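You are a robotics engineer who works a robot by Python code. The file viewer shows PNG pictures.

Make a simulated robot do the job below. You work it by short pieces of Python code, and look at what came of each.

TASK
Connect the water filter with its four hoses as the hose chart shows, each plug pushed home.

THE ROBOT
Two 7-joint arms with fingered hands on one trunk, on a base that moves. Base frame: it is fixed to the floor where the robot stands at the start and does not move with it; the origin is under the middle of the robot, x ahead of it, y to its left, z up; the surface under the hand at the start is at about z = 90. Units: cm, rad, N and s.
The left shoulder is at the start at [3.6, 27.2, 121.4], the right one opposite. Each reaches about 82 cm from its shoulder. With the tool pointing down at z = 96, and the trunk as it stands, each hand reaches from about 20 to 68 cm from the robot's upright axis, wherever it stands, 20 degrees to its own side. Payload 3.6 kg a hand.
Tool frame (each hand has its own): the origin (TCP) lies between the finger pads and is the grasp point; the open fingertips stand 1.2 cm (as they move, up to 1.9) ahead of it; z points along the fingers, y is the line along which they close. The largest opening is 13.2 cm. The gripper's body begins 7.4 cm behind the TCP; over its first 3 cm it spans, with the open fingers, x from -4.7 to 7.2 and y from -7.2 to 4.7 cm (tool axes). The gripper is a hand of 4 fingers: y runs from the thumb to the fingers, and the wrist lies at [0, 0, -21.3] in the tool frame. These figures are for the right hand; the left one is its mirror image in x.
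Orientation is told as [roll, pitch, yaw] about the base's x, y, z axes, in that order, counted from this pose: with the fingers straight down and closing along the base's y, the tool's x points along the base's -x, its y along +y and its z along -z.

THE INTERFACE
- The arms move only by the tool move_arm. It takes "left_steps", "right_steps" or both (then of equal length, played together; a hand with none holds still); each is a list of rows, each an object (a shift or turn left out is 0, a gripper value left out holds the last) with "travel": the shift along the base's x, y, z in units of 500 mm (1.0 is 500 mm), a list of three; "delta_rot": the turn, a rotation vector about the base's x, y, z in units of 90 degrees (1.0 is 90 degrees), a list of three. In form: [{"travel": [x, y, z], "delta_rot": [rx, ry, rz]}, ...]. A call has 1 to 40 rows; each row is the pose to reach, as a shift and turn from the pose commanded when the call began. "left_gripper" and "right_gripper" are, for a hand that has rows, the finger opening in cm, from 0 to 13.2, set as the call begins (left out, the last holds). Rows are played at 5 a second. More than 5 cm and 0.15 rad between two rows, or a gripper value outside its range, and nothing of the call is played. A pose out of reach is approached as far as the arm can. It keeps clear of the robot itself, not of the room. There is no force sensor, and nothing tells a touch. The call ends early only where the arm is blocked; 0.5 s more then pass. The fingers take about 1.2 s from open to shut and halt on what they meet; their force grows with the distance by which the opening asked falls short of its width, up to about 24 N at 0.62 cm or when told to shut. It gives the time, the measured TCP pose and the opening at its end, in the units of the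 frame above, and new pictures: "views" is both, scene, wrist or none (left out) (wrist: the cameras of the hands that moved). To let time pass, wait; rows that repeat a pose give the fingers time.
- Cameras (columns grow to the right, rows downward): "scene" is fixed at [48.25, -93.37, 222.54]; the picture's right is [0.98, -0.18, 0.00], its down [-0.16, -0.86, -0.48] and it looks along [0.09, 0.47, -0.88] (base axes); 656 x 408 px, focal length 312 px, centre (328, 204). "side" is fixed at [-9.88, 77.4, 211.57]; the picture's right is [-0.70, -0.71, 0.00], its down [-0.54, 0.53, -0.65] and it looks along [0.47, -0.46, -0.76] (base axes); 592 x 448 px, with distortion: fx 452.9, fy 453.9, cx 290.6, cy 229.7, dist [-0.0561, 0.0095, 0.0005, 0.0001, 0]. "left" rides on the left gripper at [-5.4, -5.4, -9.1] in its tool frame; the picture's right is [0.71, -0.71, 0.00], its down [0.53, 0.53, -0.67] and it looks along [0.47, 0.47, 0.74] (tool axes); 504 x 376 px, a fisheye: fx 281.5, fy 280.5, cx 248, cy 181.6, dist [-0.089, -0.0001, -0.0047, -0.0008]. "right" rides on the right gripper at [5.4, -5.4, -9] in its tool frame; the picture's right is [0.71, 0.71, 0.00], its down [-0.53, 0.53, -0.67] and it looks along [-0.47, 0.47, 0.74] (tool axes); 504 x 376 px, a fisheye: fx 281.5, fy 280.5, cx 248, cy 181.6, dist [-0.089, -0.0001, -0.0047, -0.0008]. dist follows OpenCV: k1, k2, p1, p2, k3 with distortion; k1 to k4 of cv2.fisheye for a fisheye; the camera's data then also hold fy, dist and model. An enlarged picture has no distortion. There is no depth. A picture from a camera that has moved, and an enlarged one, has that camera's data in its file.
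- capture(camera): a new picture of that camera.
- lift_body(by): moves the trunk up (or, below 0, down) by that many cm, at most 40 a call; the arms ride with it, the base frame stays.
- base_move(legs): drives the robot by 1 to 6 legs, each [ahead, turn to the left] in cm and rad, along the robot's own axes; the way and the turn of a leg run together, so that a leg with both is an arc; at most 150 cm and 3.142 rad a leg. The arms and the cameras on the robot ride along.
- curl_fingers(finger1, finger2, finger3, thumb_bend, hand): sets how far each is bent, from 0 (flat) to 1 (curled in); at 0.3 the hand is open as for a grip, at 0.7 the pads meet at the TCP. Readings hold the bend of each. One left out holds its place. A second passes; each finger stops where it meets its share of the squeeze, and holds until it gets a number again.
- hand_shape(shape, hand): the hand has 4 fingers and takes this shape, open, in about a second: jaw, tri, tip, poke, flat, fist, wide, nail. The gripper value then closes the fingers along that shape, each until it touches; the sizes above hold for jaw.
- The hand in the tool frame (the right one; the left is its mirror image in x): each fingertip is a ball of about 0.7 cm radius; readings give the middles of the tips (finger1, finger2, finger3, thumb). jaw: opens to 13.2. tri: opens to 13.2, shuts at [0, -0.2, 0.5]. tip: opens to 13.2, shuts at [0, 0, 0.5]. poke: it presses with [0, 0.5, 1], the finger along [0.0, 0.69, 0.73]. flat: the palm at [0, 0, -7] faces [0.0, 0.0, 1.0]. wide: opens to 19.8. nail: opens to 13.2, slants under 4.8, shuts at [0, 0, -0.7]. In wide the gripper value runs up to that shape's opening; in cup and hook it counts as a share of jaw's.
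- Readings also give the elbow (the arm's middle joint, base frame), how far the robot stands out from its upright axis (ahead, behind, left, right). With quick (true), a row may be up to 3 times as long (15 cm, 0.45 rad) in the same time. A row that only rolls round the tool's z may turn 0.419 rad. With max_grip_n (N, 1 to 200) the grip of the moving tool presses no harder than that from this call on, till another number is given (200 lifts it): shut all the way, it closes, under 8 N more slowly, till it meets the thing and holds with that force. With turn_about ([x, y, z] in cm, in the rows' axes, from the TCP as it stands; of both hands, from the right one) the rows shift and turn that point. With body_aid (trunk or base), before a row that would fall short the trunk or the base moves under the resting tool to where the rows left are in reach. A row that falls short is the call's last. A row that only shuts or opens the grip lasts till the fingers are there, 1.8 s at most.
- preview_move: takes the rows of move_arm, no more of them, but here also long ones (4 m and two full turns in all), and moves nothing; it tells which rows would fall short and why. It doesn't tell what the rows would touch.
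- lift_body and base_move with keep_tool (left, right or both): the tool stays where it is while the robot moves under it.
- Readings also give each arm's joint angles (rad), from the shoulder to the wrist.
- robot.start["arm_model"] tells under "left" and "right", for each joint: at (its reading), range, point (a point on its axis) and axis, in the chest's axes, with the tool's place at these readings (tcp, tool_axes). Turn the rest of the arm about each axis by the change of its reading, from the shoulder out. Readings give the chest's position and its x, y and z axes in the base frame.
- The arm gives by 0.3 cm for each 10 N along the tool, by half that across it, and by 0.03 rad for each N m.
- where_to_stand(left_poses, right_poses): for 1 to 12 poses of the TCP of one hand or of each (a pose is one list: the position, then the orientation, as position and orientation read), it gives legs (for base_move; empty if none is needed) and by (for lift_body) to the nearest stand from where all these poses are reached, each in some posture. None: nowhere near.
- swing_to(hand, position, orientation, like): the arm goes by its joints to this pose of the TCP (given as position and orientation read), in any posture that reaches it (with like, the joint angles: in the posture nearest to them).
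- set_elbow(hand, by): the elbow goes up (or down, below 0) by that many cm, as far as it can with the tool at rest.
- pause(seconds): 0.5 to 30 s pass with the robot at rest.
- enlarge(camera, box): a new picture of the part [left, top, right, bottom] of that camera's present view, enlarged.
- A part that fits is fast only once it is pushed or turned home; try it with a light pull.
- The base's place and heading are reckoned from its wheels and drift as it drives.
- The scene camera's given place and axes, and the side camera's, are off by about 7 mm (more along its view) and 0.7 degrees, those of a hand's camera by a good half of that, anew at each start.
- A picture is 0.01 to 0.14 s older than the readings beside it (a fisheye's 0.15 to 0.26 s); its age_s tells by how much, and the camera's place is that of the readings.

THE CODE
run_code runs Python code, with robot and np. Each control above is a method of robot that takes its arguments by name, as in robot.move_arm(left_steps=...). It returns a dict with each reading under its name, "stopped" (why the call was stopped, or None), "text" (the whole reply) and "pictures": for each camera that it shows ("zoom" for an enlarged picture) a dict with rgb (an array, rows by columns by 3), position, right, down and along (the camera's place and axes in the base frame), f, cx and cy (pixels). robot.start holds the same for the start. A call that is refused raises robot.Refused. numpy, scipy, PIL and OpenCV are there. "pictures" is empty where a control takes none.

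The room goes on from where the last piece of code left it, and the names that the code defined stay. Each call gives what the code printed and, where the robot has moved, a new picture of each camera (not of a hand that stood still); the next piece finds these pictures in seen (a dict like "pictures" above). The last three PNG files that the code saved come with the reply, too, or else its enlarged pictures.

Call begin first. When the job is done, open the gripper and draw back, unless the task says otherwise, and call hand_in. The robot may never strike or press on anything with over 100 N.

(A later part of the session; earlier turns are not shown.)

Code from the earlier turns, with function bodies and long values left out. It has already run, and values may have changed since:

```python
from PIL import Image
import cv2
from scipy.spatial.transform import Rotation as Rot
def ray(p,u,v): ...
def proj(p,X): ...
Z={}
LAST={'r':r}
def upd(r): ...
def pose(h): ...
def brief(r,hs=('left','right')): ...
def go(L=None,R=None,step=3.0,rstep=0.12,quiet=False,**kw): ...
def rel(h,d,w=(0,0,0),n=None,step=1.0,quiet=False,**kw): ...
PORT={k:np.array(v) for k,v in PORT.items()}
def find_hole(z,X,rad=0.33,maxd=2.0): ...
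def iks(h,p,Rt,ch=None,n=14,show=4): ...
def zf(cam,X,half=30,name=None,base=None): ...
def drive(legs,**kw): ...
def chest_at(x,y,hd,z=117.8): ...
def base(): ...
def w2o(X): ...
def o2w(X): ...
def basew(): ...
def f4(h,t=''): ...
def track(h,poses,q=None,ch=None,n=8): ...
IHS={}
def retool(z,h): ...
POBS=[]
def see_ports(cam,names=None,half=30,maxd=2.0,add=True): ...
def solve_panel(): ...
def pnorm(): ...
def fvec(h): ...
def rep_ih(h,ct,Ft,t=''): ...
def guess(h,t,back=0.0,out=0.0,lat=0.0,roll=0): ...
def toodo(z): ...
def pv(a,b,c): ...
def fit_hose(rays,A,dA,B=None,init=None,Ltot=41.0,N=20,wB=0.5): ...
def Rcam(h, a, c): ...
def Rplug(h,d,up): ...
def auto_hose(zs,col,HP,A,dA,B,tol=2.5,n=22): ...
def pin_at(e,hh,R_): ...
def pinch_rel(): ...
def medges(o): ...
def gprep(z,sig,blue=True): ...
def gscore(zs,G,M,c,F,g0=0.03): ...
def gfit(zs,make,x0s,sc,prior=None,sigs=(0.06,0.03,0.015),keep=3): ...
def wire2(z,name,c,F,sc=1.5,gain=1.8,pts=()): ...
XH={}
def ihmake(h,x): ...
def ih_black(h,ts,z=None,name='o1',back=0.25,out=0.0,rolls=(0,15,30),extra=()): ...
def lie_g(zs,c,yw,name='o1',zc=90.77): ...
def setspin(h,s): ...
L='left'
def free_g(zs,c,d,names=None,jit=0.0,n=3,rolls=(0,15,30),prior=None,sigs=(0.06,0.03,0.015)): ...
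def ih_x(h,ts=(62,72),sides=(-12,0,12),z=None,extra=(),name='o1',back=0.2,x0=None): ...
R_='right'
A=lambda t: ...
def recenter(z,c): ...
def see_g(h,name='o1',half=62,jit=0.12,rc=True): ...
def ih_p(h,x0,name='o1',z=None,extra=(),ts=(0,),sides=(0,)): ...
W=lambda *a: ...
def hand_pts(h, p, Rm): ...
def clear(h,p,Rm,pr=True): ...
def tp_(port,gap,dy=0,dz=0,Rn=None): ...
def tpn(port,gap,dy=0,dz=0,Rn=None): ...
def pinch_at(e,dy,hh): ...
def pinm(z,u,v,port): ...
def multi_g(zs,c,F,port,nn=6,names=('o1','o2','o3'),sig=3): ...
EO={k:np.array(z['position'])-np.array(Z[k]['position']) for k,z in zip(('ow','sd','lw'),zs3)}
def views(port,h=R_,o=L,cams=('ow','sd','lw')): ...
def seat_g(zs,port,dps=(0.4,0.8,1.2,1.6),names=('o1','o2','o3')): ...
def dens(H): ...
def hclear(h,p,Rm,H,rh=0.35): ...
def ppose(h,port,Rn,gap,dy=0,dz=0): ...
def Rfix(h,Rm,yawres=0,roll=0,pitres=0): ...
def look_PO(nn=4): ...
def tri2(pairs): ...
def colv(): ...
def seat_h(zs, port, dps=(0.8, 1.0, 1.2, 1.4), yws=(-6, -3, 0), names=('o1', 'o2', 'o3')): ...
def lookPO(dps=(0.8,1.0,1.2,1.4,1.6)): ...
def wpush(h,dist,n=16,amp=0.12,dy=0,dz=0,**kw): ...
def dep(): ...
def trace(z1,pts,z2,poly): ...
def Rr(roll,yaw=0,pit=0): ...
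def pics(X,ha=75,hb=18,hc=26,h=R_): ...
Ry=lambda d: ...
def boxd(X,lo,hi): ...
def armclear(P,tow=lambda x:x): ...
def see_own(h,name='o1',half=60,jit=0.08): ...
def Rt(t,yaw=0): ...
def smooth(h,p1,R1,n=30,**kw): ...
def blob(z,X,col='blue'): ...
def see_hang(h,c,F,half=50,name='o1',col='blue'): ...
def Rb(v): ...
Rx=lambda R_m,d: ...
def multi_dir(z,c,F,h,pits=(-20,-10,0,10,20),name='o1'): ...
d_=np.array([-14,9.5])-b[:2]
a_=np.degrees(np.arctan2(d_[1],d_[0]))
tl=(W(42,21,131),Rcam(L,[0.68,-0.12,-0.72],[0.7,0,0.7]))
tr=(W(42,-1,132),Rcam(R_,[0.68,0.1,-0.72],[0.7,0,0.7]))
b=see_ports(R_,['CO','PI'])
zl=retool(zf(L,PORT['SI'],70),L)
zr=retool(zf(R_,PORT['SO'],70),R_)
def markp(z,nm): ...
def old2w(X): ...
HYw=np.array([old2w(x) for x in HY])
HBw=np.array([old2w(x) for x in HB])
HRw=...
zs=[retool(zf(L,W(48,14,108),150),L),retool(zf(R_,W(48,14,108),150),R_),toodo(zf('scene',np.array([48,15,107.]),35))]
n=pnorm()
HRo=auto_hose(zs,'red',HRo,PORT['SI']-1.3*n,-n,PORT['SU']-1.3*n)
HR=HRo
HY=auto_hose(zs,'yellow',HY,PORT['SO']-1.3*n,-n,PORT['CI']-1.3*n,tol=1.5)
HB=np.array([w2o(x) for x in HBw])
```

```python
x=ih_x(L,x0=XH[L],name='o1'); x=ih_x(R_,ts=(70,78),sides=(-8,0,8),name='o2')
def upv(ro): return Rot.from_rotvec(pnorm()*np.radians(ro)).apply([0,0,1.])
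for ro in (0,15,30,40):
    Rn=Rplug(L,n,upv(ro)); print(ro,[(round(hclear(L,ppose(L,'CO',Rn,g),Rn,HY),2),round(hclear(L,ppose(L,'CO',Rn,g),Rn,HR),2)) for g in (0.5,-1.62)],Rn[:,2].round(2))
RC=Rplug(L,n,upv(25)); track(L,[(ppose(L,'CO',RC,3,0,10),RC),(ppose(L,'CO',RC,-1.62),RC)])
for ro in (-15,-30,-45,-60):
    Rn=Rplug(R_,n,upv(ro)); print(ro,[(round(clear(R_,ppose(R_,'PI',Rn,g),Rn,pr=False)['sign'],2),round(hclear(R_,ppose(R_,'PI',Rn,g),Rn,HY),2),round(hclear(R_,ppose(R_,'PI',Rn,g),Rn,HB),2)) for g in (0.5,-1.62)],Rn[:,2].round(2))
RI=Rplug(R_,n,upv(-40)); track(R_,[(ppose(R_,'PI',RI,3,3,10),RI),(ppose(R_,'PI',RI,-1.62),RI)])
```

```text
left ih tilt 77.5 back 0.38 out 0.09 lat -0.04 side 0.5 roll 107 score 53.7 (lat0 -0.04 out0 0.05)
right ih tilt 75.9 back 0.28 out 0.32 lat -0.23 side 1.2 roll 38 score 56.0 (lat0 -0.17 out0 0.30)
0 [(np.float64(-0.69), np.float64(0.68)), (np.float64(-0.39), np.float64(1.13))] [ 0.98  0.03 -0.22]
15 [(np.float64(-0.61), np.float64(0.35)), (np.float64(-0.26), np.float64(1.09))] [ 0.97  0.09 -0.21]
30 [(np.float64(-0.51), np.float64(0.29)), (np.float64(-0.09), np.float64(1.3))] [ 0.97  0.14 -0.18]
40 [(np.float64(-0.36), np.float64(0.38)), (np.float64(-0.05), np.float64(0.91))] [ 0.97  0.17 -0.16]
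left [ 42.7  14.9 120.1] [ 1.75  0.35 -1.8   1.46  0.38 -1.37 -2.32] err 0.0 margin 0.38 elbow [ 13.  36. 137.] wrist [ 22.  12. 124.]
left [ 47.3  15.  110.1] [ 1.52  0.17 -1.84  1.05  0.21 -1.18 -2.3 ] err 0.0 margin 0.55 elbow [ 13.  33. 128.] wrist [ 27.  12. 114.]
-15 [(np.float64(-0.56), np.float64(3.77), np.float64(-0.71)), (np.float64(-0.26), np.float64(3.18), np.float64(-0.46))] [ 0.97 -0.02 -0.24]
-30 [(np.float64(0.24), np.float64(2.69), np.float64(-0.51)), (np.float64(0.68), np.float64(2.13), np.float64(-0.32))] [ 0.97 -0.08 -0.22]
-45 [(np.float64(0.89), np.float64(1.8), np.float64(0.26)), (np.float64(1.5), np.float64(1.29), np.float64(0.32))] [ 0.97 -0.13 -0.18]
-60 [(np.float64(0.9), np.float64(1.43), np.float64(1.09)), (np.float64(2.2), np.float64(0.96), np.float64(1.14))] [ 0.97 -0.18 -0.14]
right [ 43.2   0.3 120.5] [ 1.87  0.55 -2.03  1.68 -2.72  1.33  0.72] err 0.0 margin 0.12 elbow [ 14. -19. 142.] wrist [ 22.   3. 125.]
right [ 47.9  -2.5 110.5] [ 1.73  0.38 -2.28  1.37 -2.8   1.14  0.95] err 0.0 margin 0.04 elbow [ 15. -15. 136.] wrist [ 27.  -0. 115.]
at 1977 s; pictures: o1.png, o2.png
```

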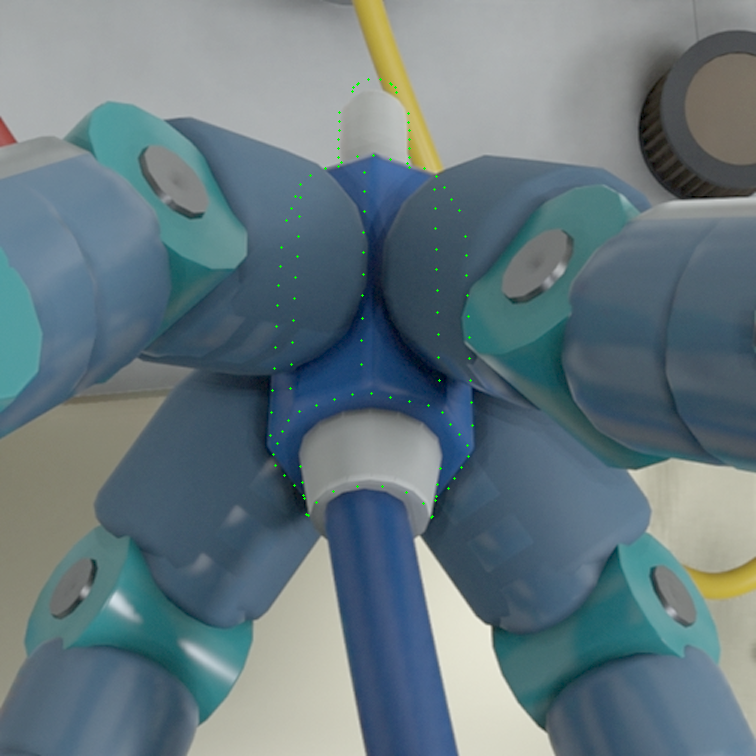

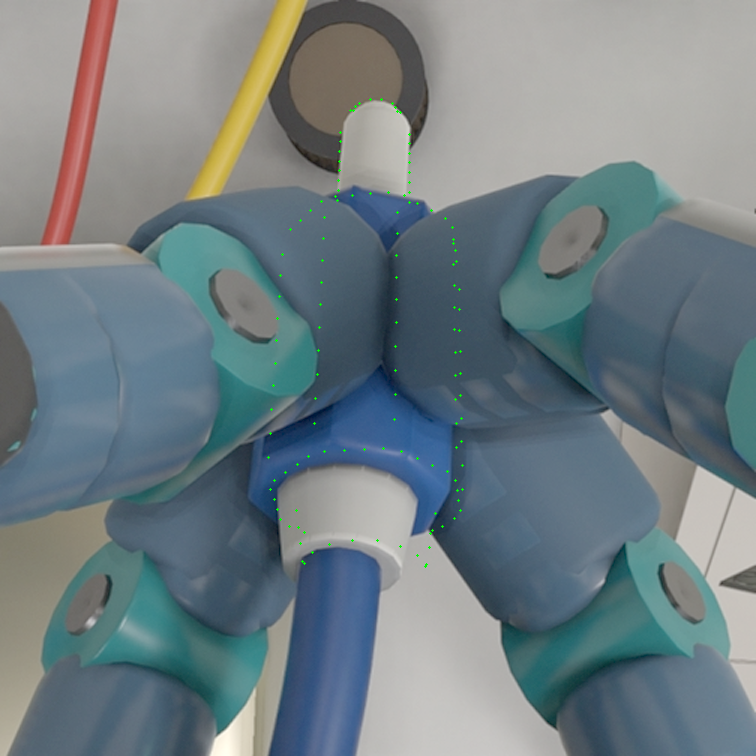

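```python
x=ih_x(R_,ts=(76,82),sides=(5,10),name='o2')
b=base()
for cz in (124,131,138):
    ch=chest_at(b[0],b[1],np.degrees(b[2]),cz)
    for ro in (-45,-60):
        Rn=Rplug(R_,n,upv(ro)); print('chest',cz,'lean',ro,Rn[:,2].round(2),[(round(clear(R_,ppose(R_,'PI',Rn,g),Rn,pr=False)['sign'],2),round(hclear(R_,ppose(R_,'PI',Rn,g),Rn,HY),2),round(hclear(R_,ppose(R_,'PI',Rn,g),Rn,HB),2)) for g in (0.5,-1.62)])
        iks(R_,ppose(R_,'PI',Rn,-1.0),Rn,ch,n=12,show=3)
```

```text
right ih tilt 74.2 back 0.28 out 0.35 lat -0.09 side 12.3 roll 30 score 36.2 (lat0 -0.17 out0 0.30)
chest 124 lean -45 [ 0.94 -0.06 -0.33] [(np.float64(0.22), np.float64(1.99), np.float64(1.02)), (np.float64(0.61), np.float64(1.55), np.float64(1.07))]
   right [ 1.88  0.57 -2.14  1.55  0.47 -1.01 -2.65] margin 0.33 elbow [ 14. -19. 136.] wrist [ 27.  -1. 117.]
   right [ 1.81  0.61 -2.03  1.55 -2.7   1.05  0.4 ] margin 0.14 elbow [ 14. -21. 134.] wrist [ 27.  -1. 117.]
   right [ 0.74 -0.08 -0.11  1.53  2.71  1.08 -1.29] margin 0.13 elbow [  5. -11. 103.] wrist [ 27.  -1. 117.]
chest 124 lean -60 [ 0.94 -0.14 -0.3 ] [(np.float64(0.64), np.float64(1.63), np.float64(1.75)), (np.float64(1.77), np.float64(1.2), np.float64(1.85))]
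   right [ 0.92  0.32 -0.66  1.5  -0.25 -1.28  2.19] margin 0.70 elbow [ 10. -21. 108.] wrist [ 27.   1. 117.]
   right [ 0.76 -0.04 -0.21  1.49  2.61  1.11 -1.37] margin 0.24 elbow [  5. -12. 103.] wrist [ 27.   1. 117.]
   right [ 1.83  0.53 -2.09  1.51 -2.65  1.13  0.2 ] margin 0.20 elbow [ 14. -18. 134.] wrist [ 27.   1. 117.]
chest 131 lean -45 [ 0.94 -0.06 -0.33] [(np.float64(0.22), np.float64(1.99), np.float64(1.02)), (np.float64(0.61), np.float64(1.55), np.float64(1.07))]
   right [ 1.69  0.5  -2.11  1.45  0.34 -1.05 -2.61] margin 0.37 elbow [ 15. -19. 137.] wrist [ 27.  -1. 117.]
   right [ 0.65 -0.01 -0.24  1.43  2.68  0.95 -1.1 ] margin 0.17 elbow [  3. -14. 108.] wrist [ 27.  -1. 117.]
   right [ 1.73  0.48 -2.17  1.45 -2.78  1.03  0.58] margin 0.06 elbow [ 15. -18. 137.] wrist [ 27.  -1. 117.]
chest 131 lean -60 [ 0.94 -0.14 -0.3 ] [(np.float64(0.64), np.float64(1.63), np.float64(1.75)), (np.float64(1.77), np.float64(1.2), np.float64(1.85))]
   right [ 0.81  0.27 -0.68  1.39 -0.38 -1.15  2.28] margin 0.65 elbow [  7. -20. 112.] wrist [ 27.   1. 117.]
   right [ 0.67  0.01 -0.32  1.39  2.55  1.   -1.19] margin 0.29 elbow [  4. -14. 108.] wrist [ 27.   1. 117.]
   right [ 1.76  0.39 -2.24  1.4   0.46 -1.1  -2.76] margin 0.22 elbow [ 15. -15. 137.] wrist [ 27.   1. 117.]
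chest 138 lean -45 [ 0.94 -0.06 -0.33] [(np.float64(0.22), np.float64(1.99), np.float64(1.02)), (np.float64(0.61), np.float64(1.55), np.float64(1.07))]
   right [ 1.5   0.43 -2.07  1.3   0.21 -1.05 -2.59] margin 0.39 elbow [ 15. -19. 137.] wrist [ 27.  -1. 117.]
   right [ 0.6   0.04 -0.36  1.28  2.59  0.82 -0.87] margin 0.25 elbow [  2. -15. 114.] wrist [ 27.  -1. 117.]
   right [ 1.62  0.35 -2.28  1.29 -2.83  1.01  0.73] margin 0.01 elbow [ 15. -15. 140.] wrist [ 27.  -1. 117.]
chest 138 lean -60 [ 0.94 -0.14 -0.3 ] [(np.float64(0.64), np.float64(1.63), np.float64(1.75)), (np.float64(1.77), np.float64(1.2), np.float64(1.85))]
   right [ 0.63  0.04 -0.42  1.22  2.46  0.88 -0.95] margin 0.39 elbow [  3. -15. 114.] wrist [ 27.   1. 117.]
   right [ 1.57  0.32 -2.21  1.24  0.34 -1.11 -2.75] margin 0.23 elbow [ 15. -15. 138.] wrist [ 27.   1. 117.]
at 1977 s; pictures: o2.png
```

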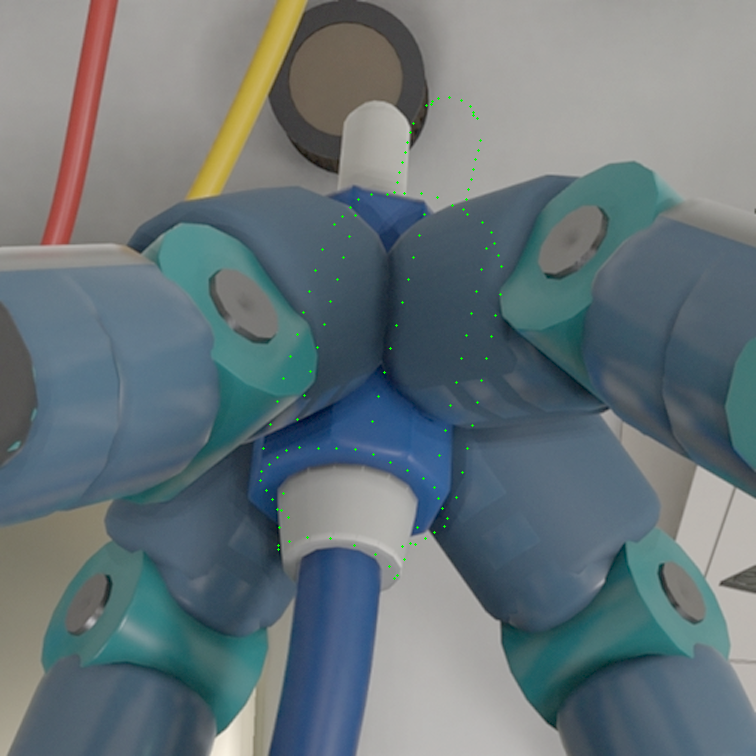

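```python
r=upd(robot.lift_body(by=-8,keep_tool='both')); print(r['stopped'],r['chest position']); brief(r,[L,R_])
x=ih_x(L,ts=(78,82),sides=(0,),name='o1')
def Rcant(h,ro,dp=0,dy=0):
    # plug direction pitched down by dp and turned left by dy against the port axis
    d=Rot.from_euler('z',dy,degrees=True).apply(pnorm()); d=d*np.cos(np.radians(dp))-np.array([0,0,np.sin(np.radians(dp))]); return Rplug(h,d,upv(ro))
RC=Rcant(L,30,2,1); print([(round(hclear(L,ppose(L,'CO',RC,g),RC,HY),2),round(hclear(L,ppose(L,'CO',RC,g),RC,HR),2)) for g in (0.5,-1.62)])
tl=(ppose(L,'CO',RC,2.5,1,9),RC); tr=(W(47,-3,128),Rcam(R_,[0.7,0.22,-0.68],[0.7,0.1,0.7])); track(L,[tl]); track(R_,[tr]); clear(R_,*tr)
go(L=tl,R=tr,step=1.2,rstep=0.06); upd(robot.pause(seconds=1))
za,zb,zc=pics((46,8,114),110,35,55)
```

```text
None [-21.01, 10.54, 122.75]
left [ 33.4   22.14 130.94] [-37.2, -25.5, 50.7] open 1.53 q [1.8, 0.84, -1.04, 1.68, 1.28, -1.5, -2.77] elb [9.0, 50.0, 137.0]
right [ 33.31   0.03 132.15] [-37.0, 25.8, 128.9] open 1.5 q [2.04, 0.96, -1.37, 1.72, -1.68, 1.34, 0.46] elb [7.0, -29.0, 142.0]
left ih tilt 80.2 back 0.33 out 0.03 lat -0.04 side 0.7 roll 15 score 56.8 (lat0 -0.04 out0 0.05)
[(np.float64(-0.49), np.float64(0.31)), (np.float64(-0.07), np.float64(1.31))]
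left [ 43.2  15.9 119.2] [ 1.91  0.42 -1.82  1.51  0.52 -1.34 -2.44] err 0.0 margin 0.25 elbow [ 12.  37. 135.] wrist [ 22.  13. 123.]
right [ 38.2  -1.2 128. ] [ 1.91  1.   -1.41  1.68 -1.76  1.1   0.28] err 0.0 margin 0.68 elbow [  8. -30. 139.] wrist [ 23.  -6. 142.]
right [ 47.  -3. 128.] {'sign': 9, 'heads': 9, 'panel': 9, 'spout': 9}
left [ 43.16  15.89 119.18] [-55.1, -71.6, 64.9] open 1.57 q [1.73, 0.45, -1.58, 1.52, 0.36, -1.44, -2.63] elb [13.0, 39.0, 130.0]
right [ 38.1   -1.36 127.92] [-39.9, 27.2, 135.6] open 1.5 q [1.89, 1.0, -1.38, 1.68, -1.77, 1.13, 0.28] elb [8.0, -30.0, 139.0]
at 1983 s; pictures: scene, right, left, side, o1.png, o2.png, o3.png
```

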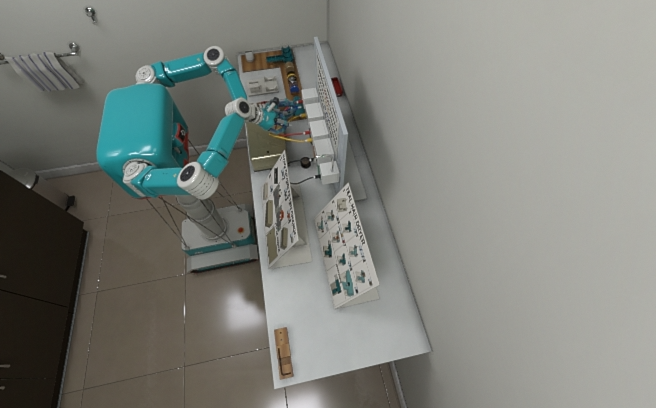

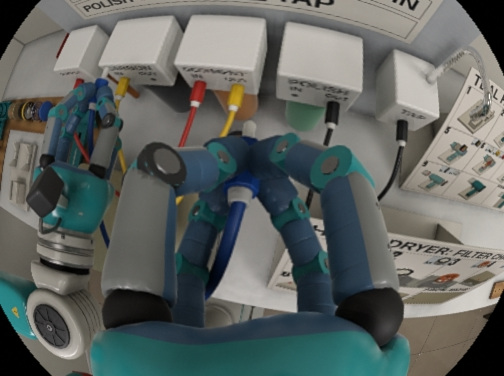

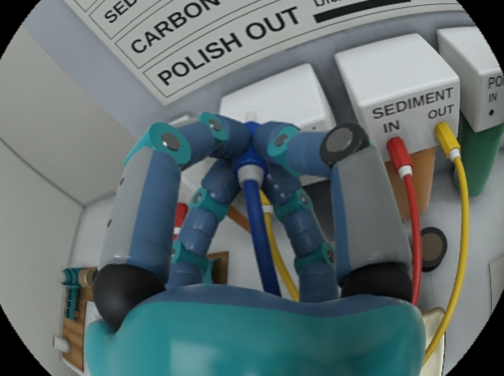

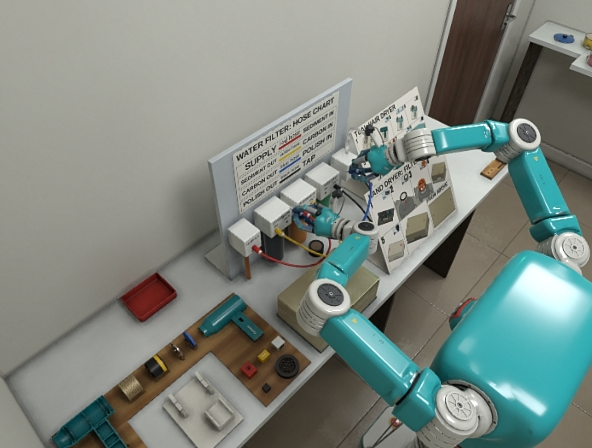

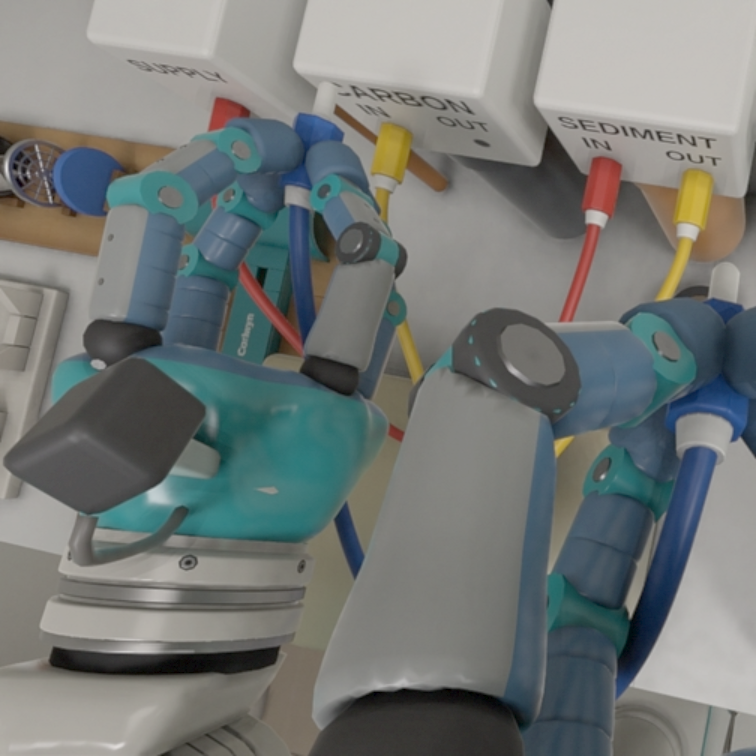

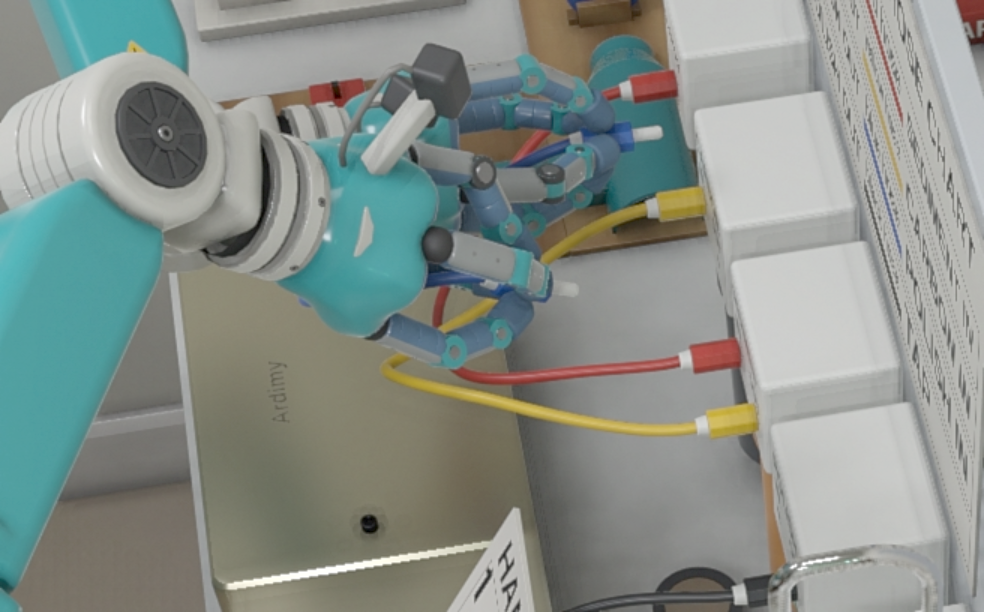

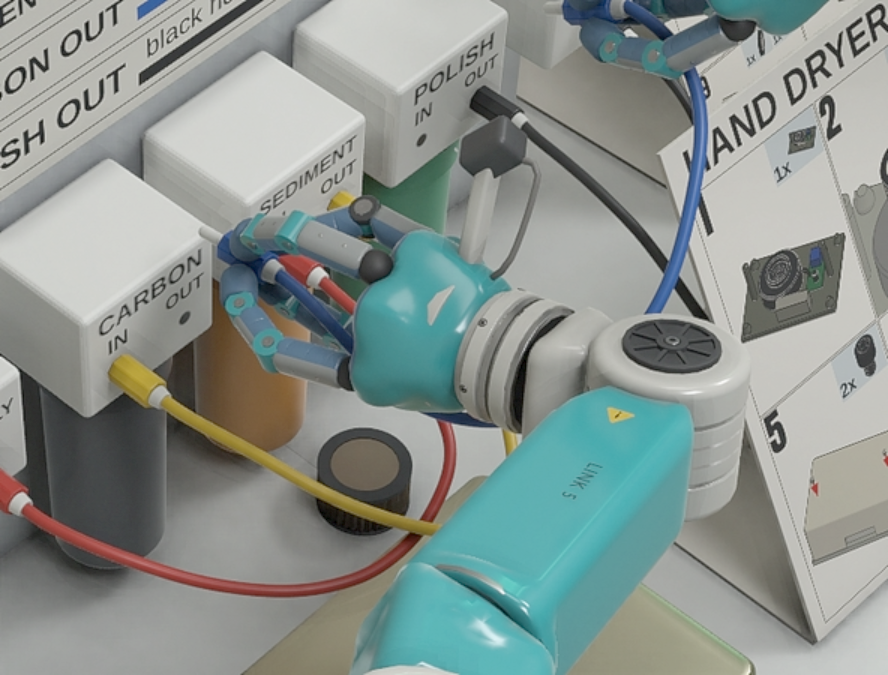

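```python
go(L=(ppose(L,'CO',RC,1.0,0,3.5),RC),R=(W(46.5,-3,126),tr[1]),step=0.8); upd(robot.pause(seconds=1))
za,zb,zc=pics((48,11,110),80,28,42)
```

```text
left [ 44.69  14.8  113.63] [-55.5, -72.2, 64.7] open 1.57 q [1.65, 0.35, -1.63, 1.38, 0.27, -1.38, -2.57] elb [13.0, 37.0, 127.0]
right [ 37.97  -0.93 126.04] [-40.4, 27.0, 135.8] open 1.15 q [1.86, 1.0, -1.39, 1.73, -1.82, 1.1, 0.32] elb [9.0, -31.0, 138.0]
at 1990 s; pictures: scene, right, left, side, o1.png, o2.png, o3.png
```

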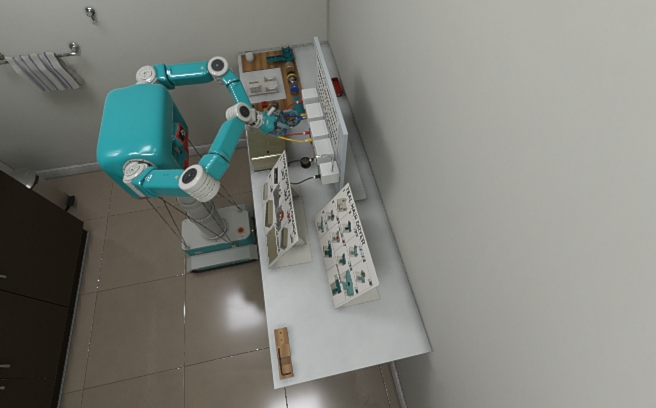

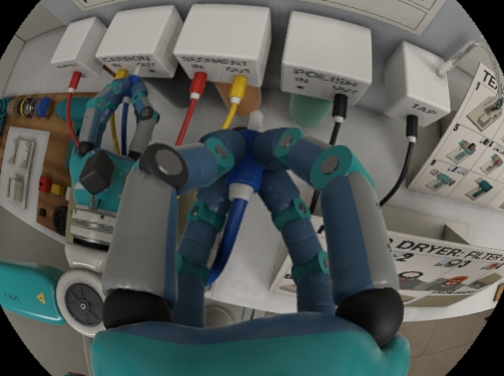

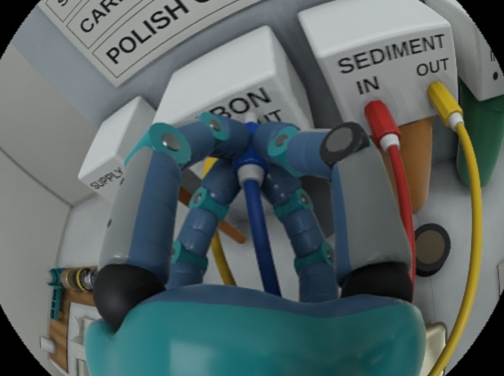

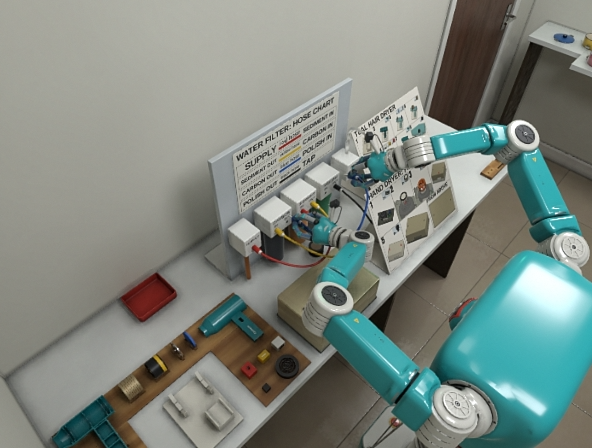

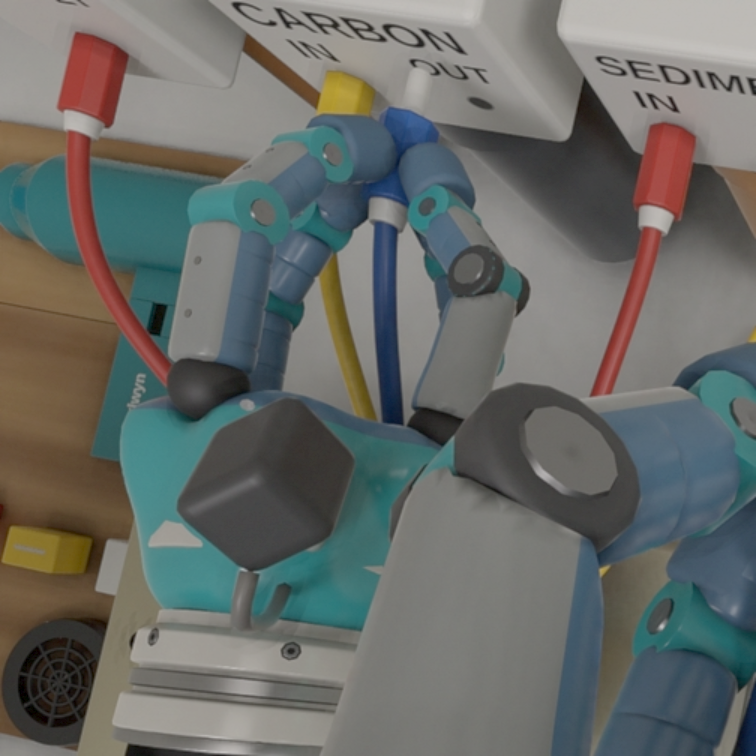

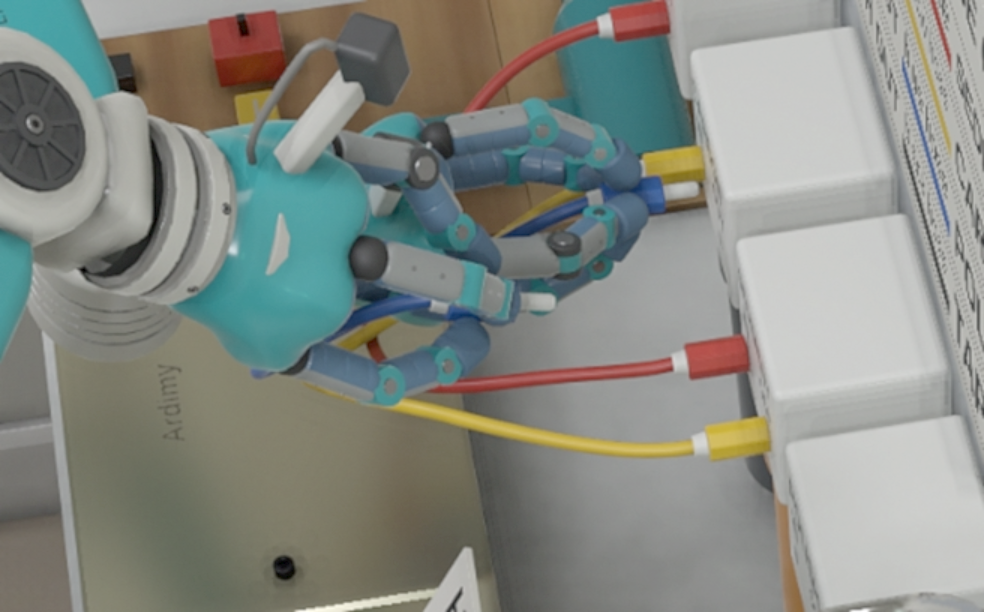

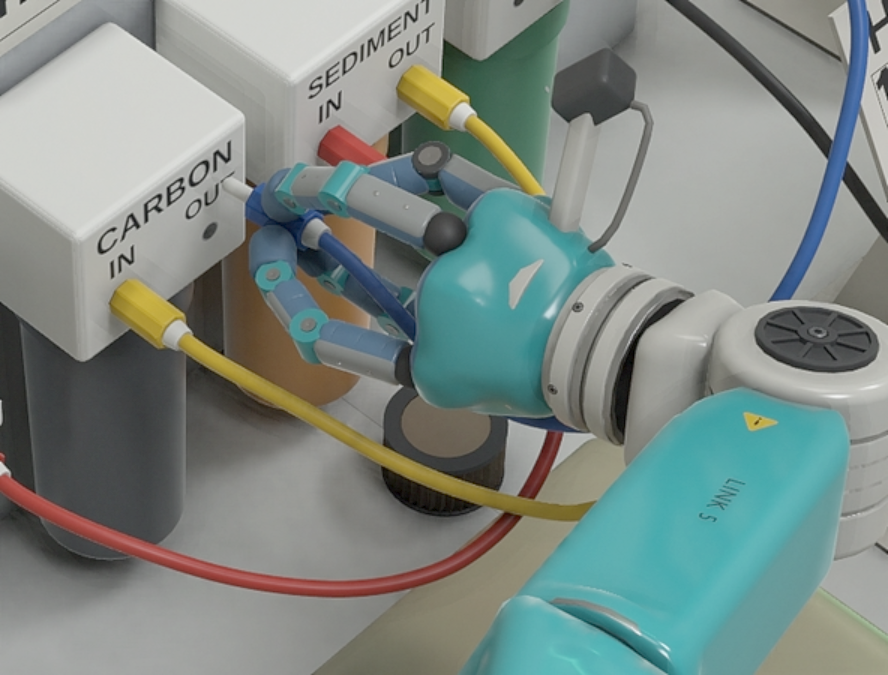

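```python
f4(R_); f4(L); IHS[R_]=guess(R_,72,0.3,0.2,-0.1,20); c,F=see_own(R_,'o1',half=62); rep_ih(R_,*IHS[R_])
```

```text
open 0.98 [0.67, 0.66, 0.63, 0.67] [[1.09, 0.02, 0.53], [0.03, 1.3, 0.54], [-1.69, -0.02, 0.69], [0.0, -1.16, 0.64]]
 open 1.58 [0.69, 0.68, 0.68, 0.66] [[-1.16, -0.01, 0.39], [-0.01, 1.2, 0.41], [1.18, 0.01, 0.31], [-0.01, -1.03, 0.32]]
fit [ 38.31  -0.58 125.48] [ 0.83  0.23 -0.51] score 38.8
   in tool [-0.25 -0.05  0.71] [ 0.16 -0.14  0.98]
right  tilt 77.8 side 0.6 | back 0.17 out 0.18 lat -0.21 | roll 28 tip [ 0.2  -0.47  3.55]
at 1994 s; pictures: o1.png
```

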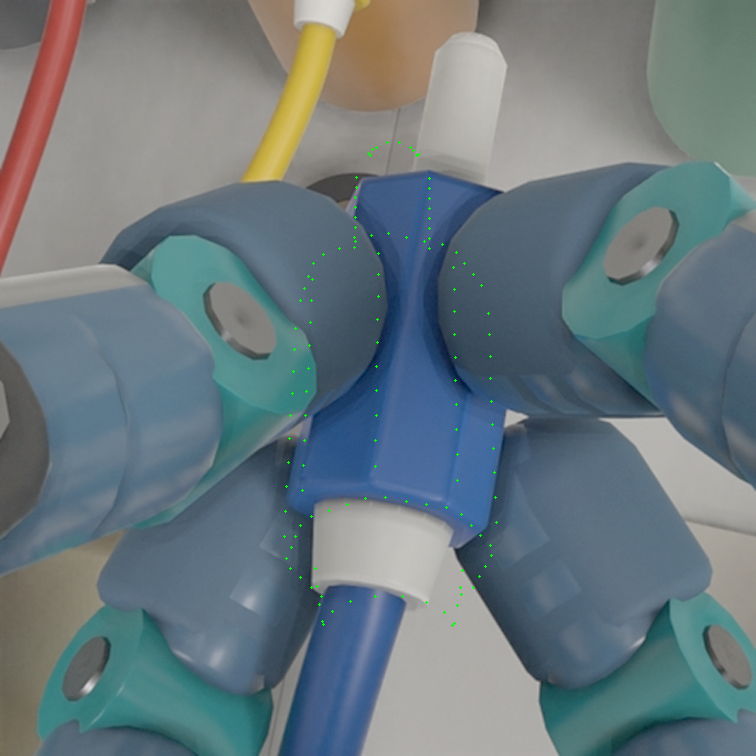

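```python
rel(R_,(0,0,0),n=5,right_gripper=0.8,quiet=True); f4(R_)
def ih_f(h,ts=(58,66,74,82),sides=(-8,0,8),name='o1',half=62,extra=()):
    p,Rm=pose(h); z=retool(zf(h,p+0.7*Rm[:,2],half),h); Z['ih_'+h]=z
    tp=np.array(LAST['r'][h+'_fingertips']); f=fvec(h); s=np.cross([0,0,1.],f); m=np.array([(tp[0,0]+tp[2,0])/2,(tp[1,1]+tp[3,1])/2,0]); lat0=m@s; out0=-m@f
    def make(x): ct,Ft=ihmake(h,x); return p+Rm@ct,Rm@Ft
    x,sc=gfit([z]+list(extra),make,[(t,0.3,out0,lat0+dl,sd,r) for t in ts for sd in sides for dl in (-0.08,0.08) for r in (10,33)],(3,.1,.08,.08,3,6),prior=lambda x:((x[3]-lat0)/0.25)**2+((x[2]-out0)/0.2)**2,keep=5)
    print(h,'ih tilt %.1f back %.2f out %.2f lat %.2f side %.1f roll %.0f'%tuple(x),'score %.1f'%sc,'(lat0 %.2f out0 %.2f)'%(lat0,out0)); XH[h]=x; IHS[h]=ihmake(h,x); wire2(z,name,*make(x)); return x
x=ih_f(R_)
```

```text
open 1.18 [0.68, 0.67, 0.65, 0.66] [[0.93, -0.02, 0.41], [0.01, 1.24, 0.48], [-1.4, -0.04, 0.65], [-0.03, -1.08, 0.52]]
right ih tilt 66.1 back 0.58 out 0.25 lat -0.08 side 8.2 roll 17 score 70.7 (lat0 -0.11 out0 0.22)
at 2000 s; pictures: scene, side, o1.png
```

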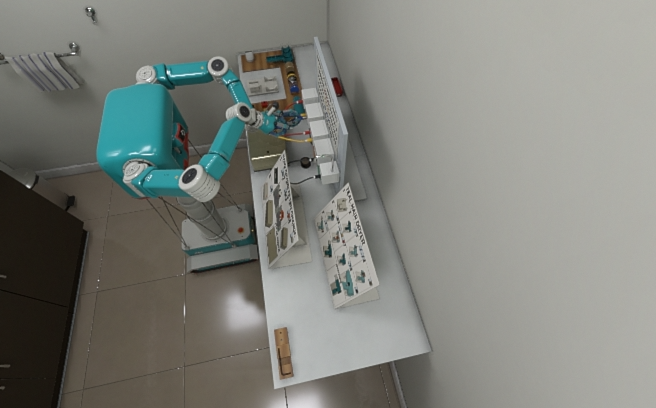

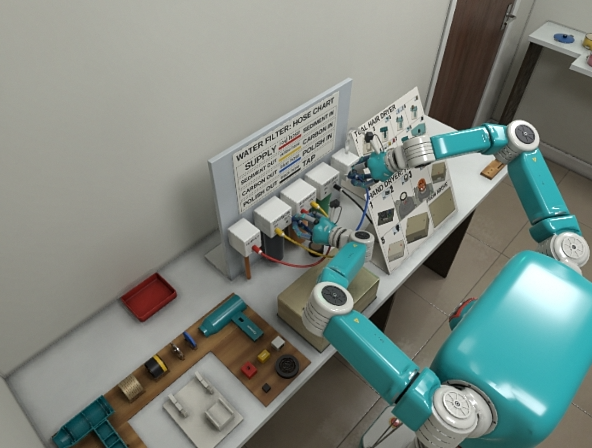

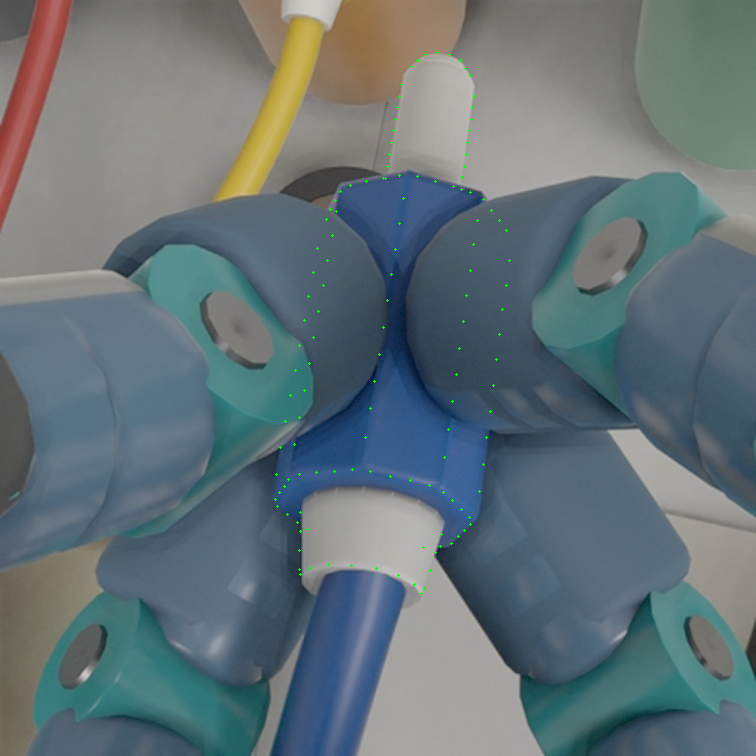

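```python
go(L=(ppose(L,'CO',RC,0.6,0,0),RC),R=(W(46,-2,123.5),tr[1]),step=0.5,right_gripper=0.5); upd(robot.pause(seconds=0.5)); f4(L); f4(R_); clear(R_,*pose(R_))
EO.clear(); zs=views('CO',cams=('ow','sd','sc','lw'))
p,Rm=pose(L)
for z,nm in zip(zs,('o1','o2','o3')): wire2(z,nm,p+Rm@IHS[L][0],Rm@IHS[L][1],pts=[PORT['CO']])
```

```text
left [ 45.05  14.97 110.19] [-55.4, -72.2, 64.7] open 1.53 q [1.6, 0.31, -1.67, 1.32, 0.22, -1.35, -2.53] elb [13.0, 37.0, 124.0]
right [ 37.08  -0.33 123.4 ] [-40.4, 27.0, 135.8] open 1.08 q [1.82, 1.0, -1.4, 1.79, -1.89, 1.09, 0.4] elb [9.0, -31.0, 137.0]
 open 1.52 [0.69, 0.67, 0.67, 0.66] [[-1.05, 0.0, 0.3], [-0.04, 1.29, 0.42], [1.25, 0.04, 0.39], [0.01, -1.02, 0.38]]
 open 1.08 [0.7, 0.68, 0.64, 0.67] [[0.81, 0.0, 0.29], [-0.01, 1.1, 0.39], [-1.51, 0.02, 0.61], [-0.03, -1.08, 0.52]]
right [ 45.9  -2.1 123.4] {'sign': np.float64(5.99), 'heads': 9, 'panel': 9, 'spout': 9}
at 2006 s; pictures: scene, right, left, side, o1.png, o2.png, o3.png
```

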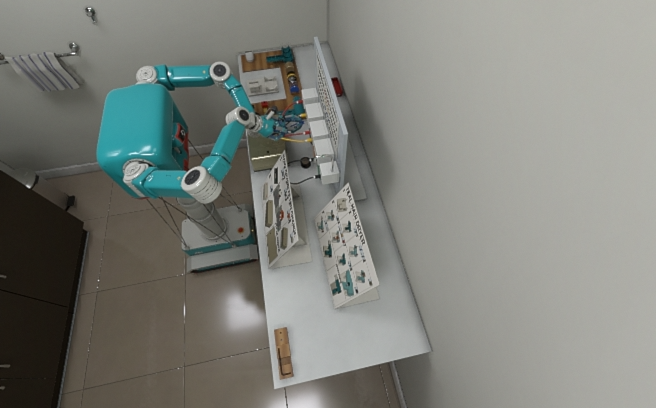

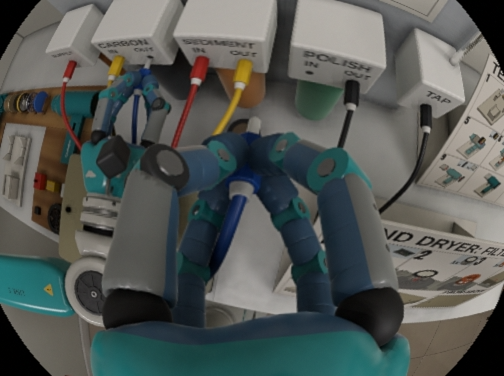

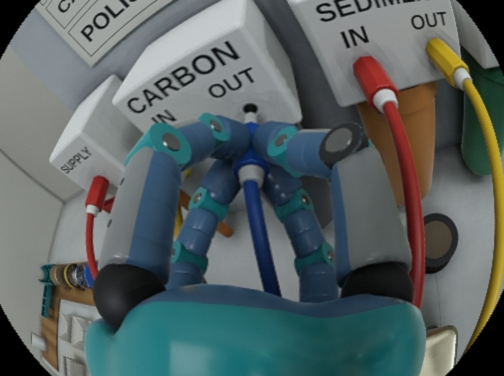

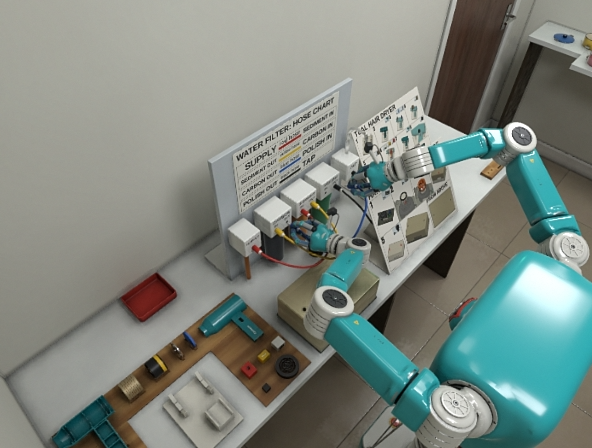

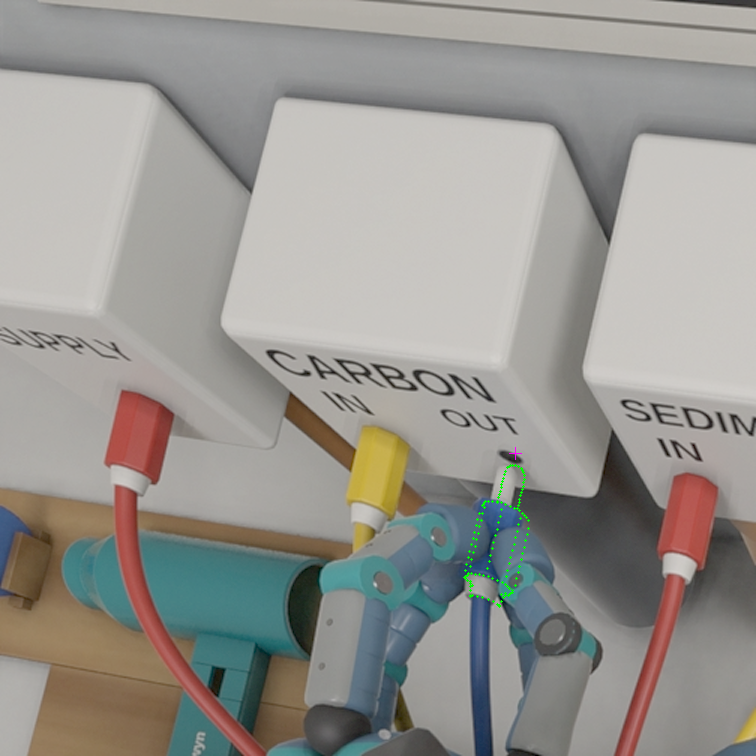

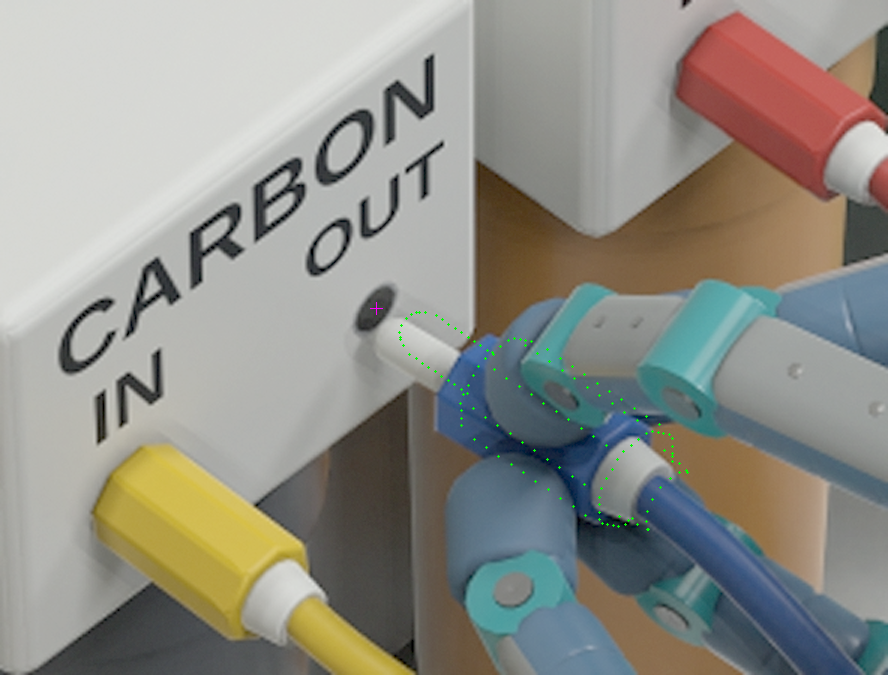

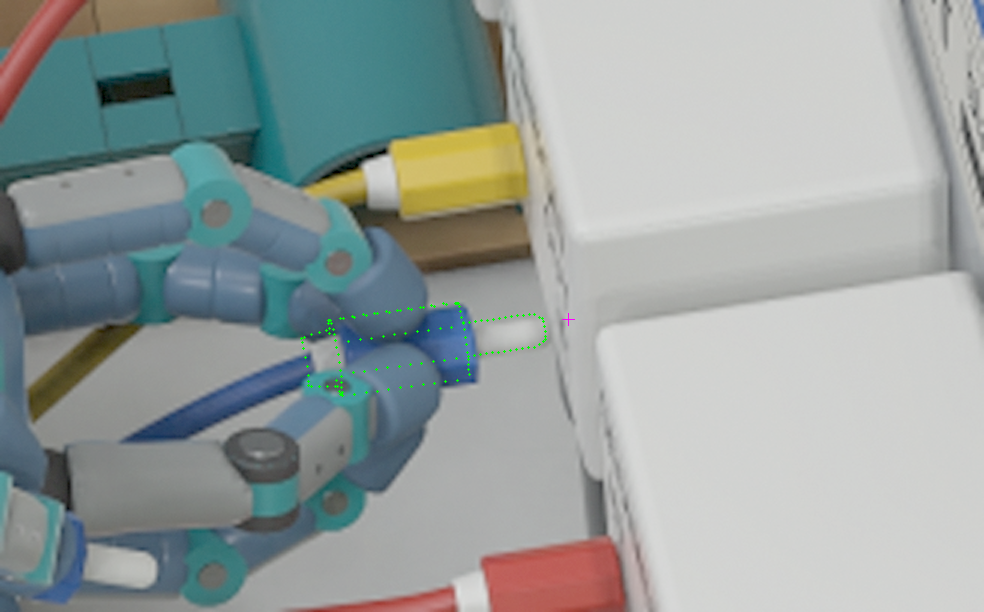

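```python
OFF={}
def views2(port,h,o,pin=True,cams=('ow','sd','lw','sc')):
    X=PORT[port]-1.3*pnorm(); out=[]
    for k in cams:
        z=retool(zf(o,X,32),o) if k=='ow' else toodo(zf('side',o2w(X),12)) if k=='sd' else toodo(zf('scene',o2w(X),9)) if k=='sc' else retool(zf(h,X,50),h)
        Z[k]=z
        if pin and k!='sc':
            b=find_hole(z,PORT[port],maxd=0.6)
            if b is not None:
                oo,d=ray(z,b[1][0]+.5,b[1][1]+.5); e=PORT[port]-oo; OFF[k]=e-d*(e@d); print(k,'hole',(b[1]*1.5).round(),'area %.2f'%b[2],OFF[k].round(2))
            else: print(k,'no hole')
        q=dict(z); q['position']=np.array(z['position'])+OFF.get(k,0); out.append(q)
    return out
zs=views2('CO',L,R_); p,Rm=pose(L)
c2,F2,of=multi_g(zs[:3],p+Rm@IHS[L][0]+pv(0.12,0.15,-0.1),Rm@IHS[L][1],'CO',nn=10)
```

```text
ow hole [459. 348.] area 1.30 [ 0.19 -0.14  0.01]
sd hole [374. 309.] area 1.05 [-0.   -0.02  0.01]
lw hole [381. 295.] area 1.12 [0.06 0.07 0.13]
tip offs [-0.28  0.14 -0.16] dir [ 2.9 -3. ] score 183
at 2010 s; pictures: o1.png, o2.png, o3.png
```

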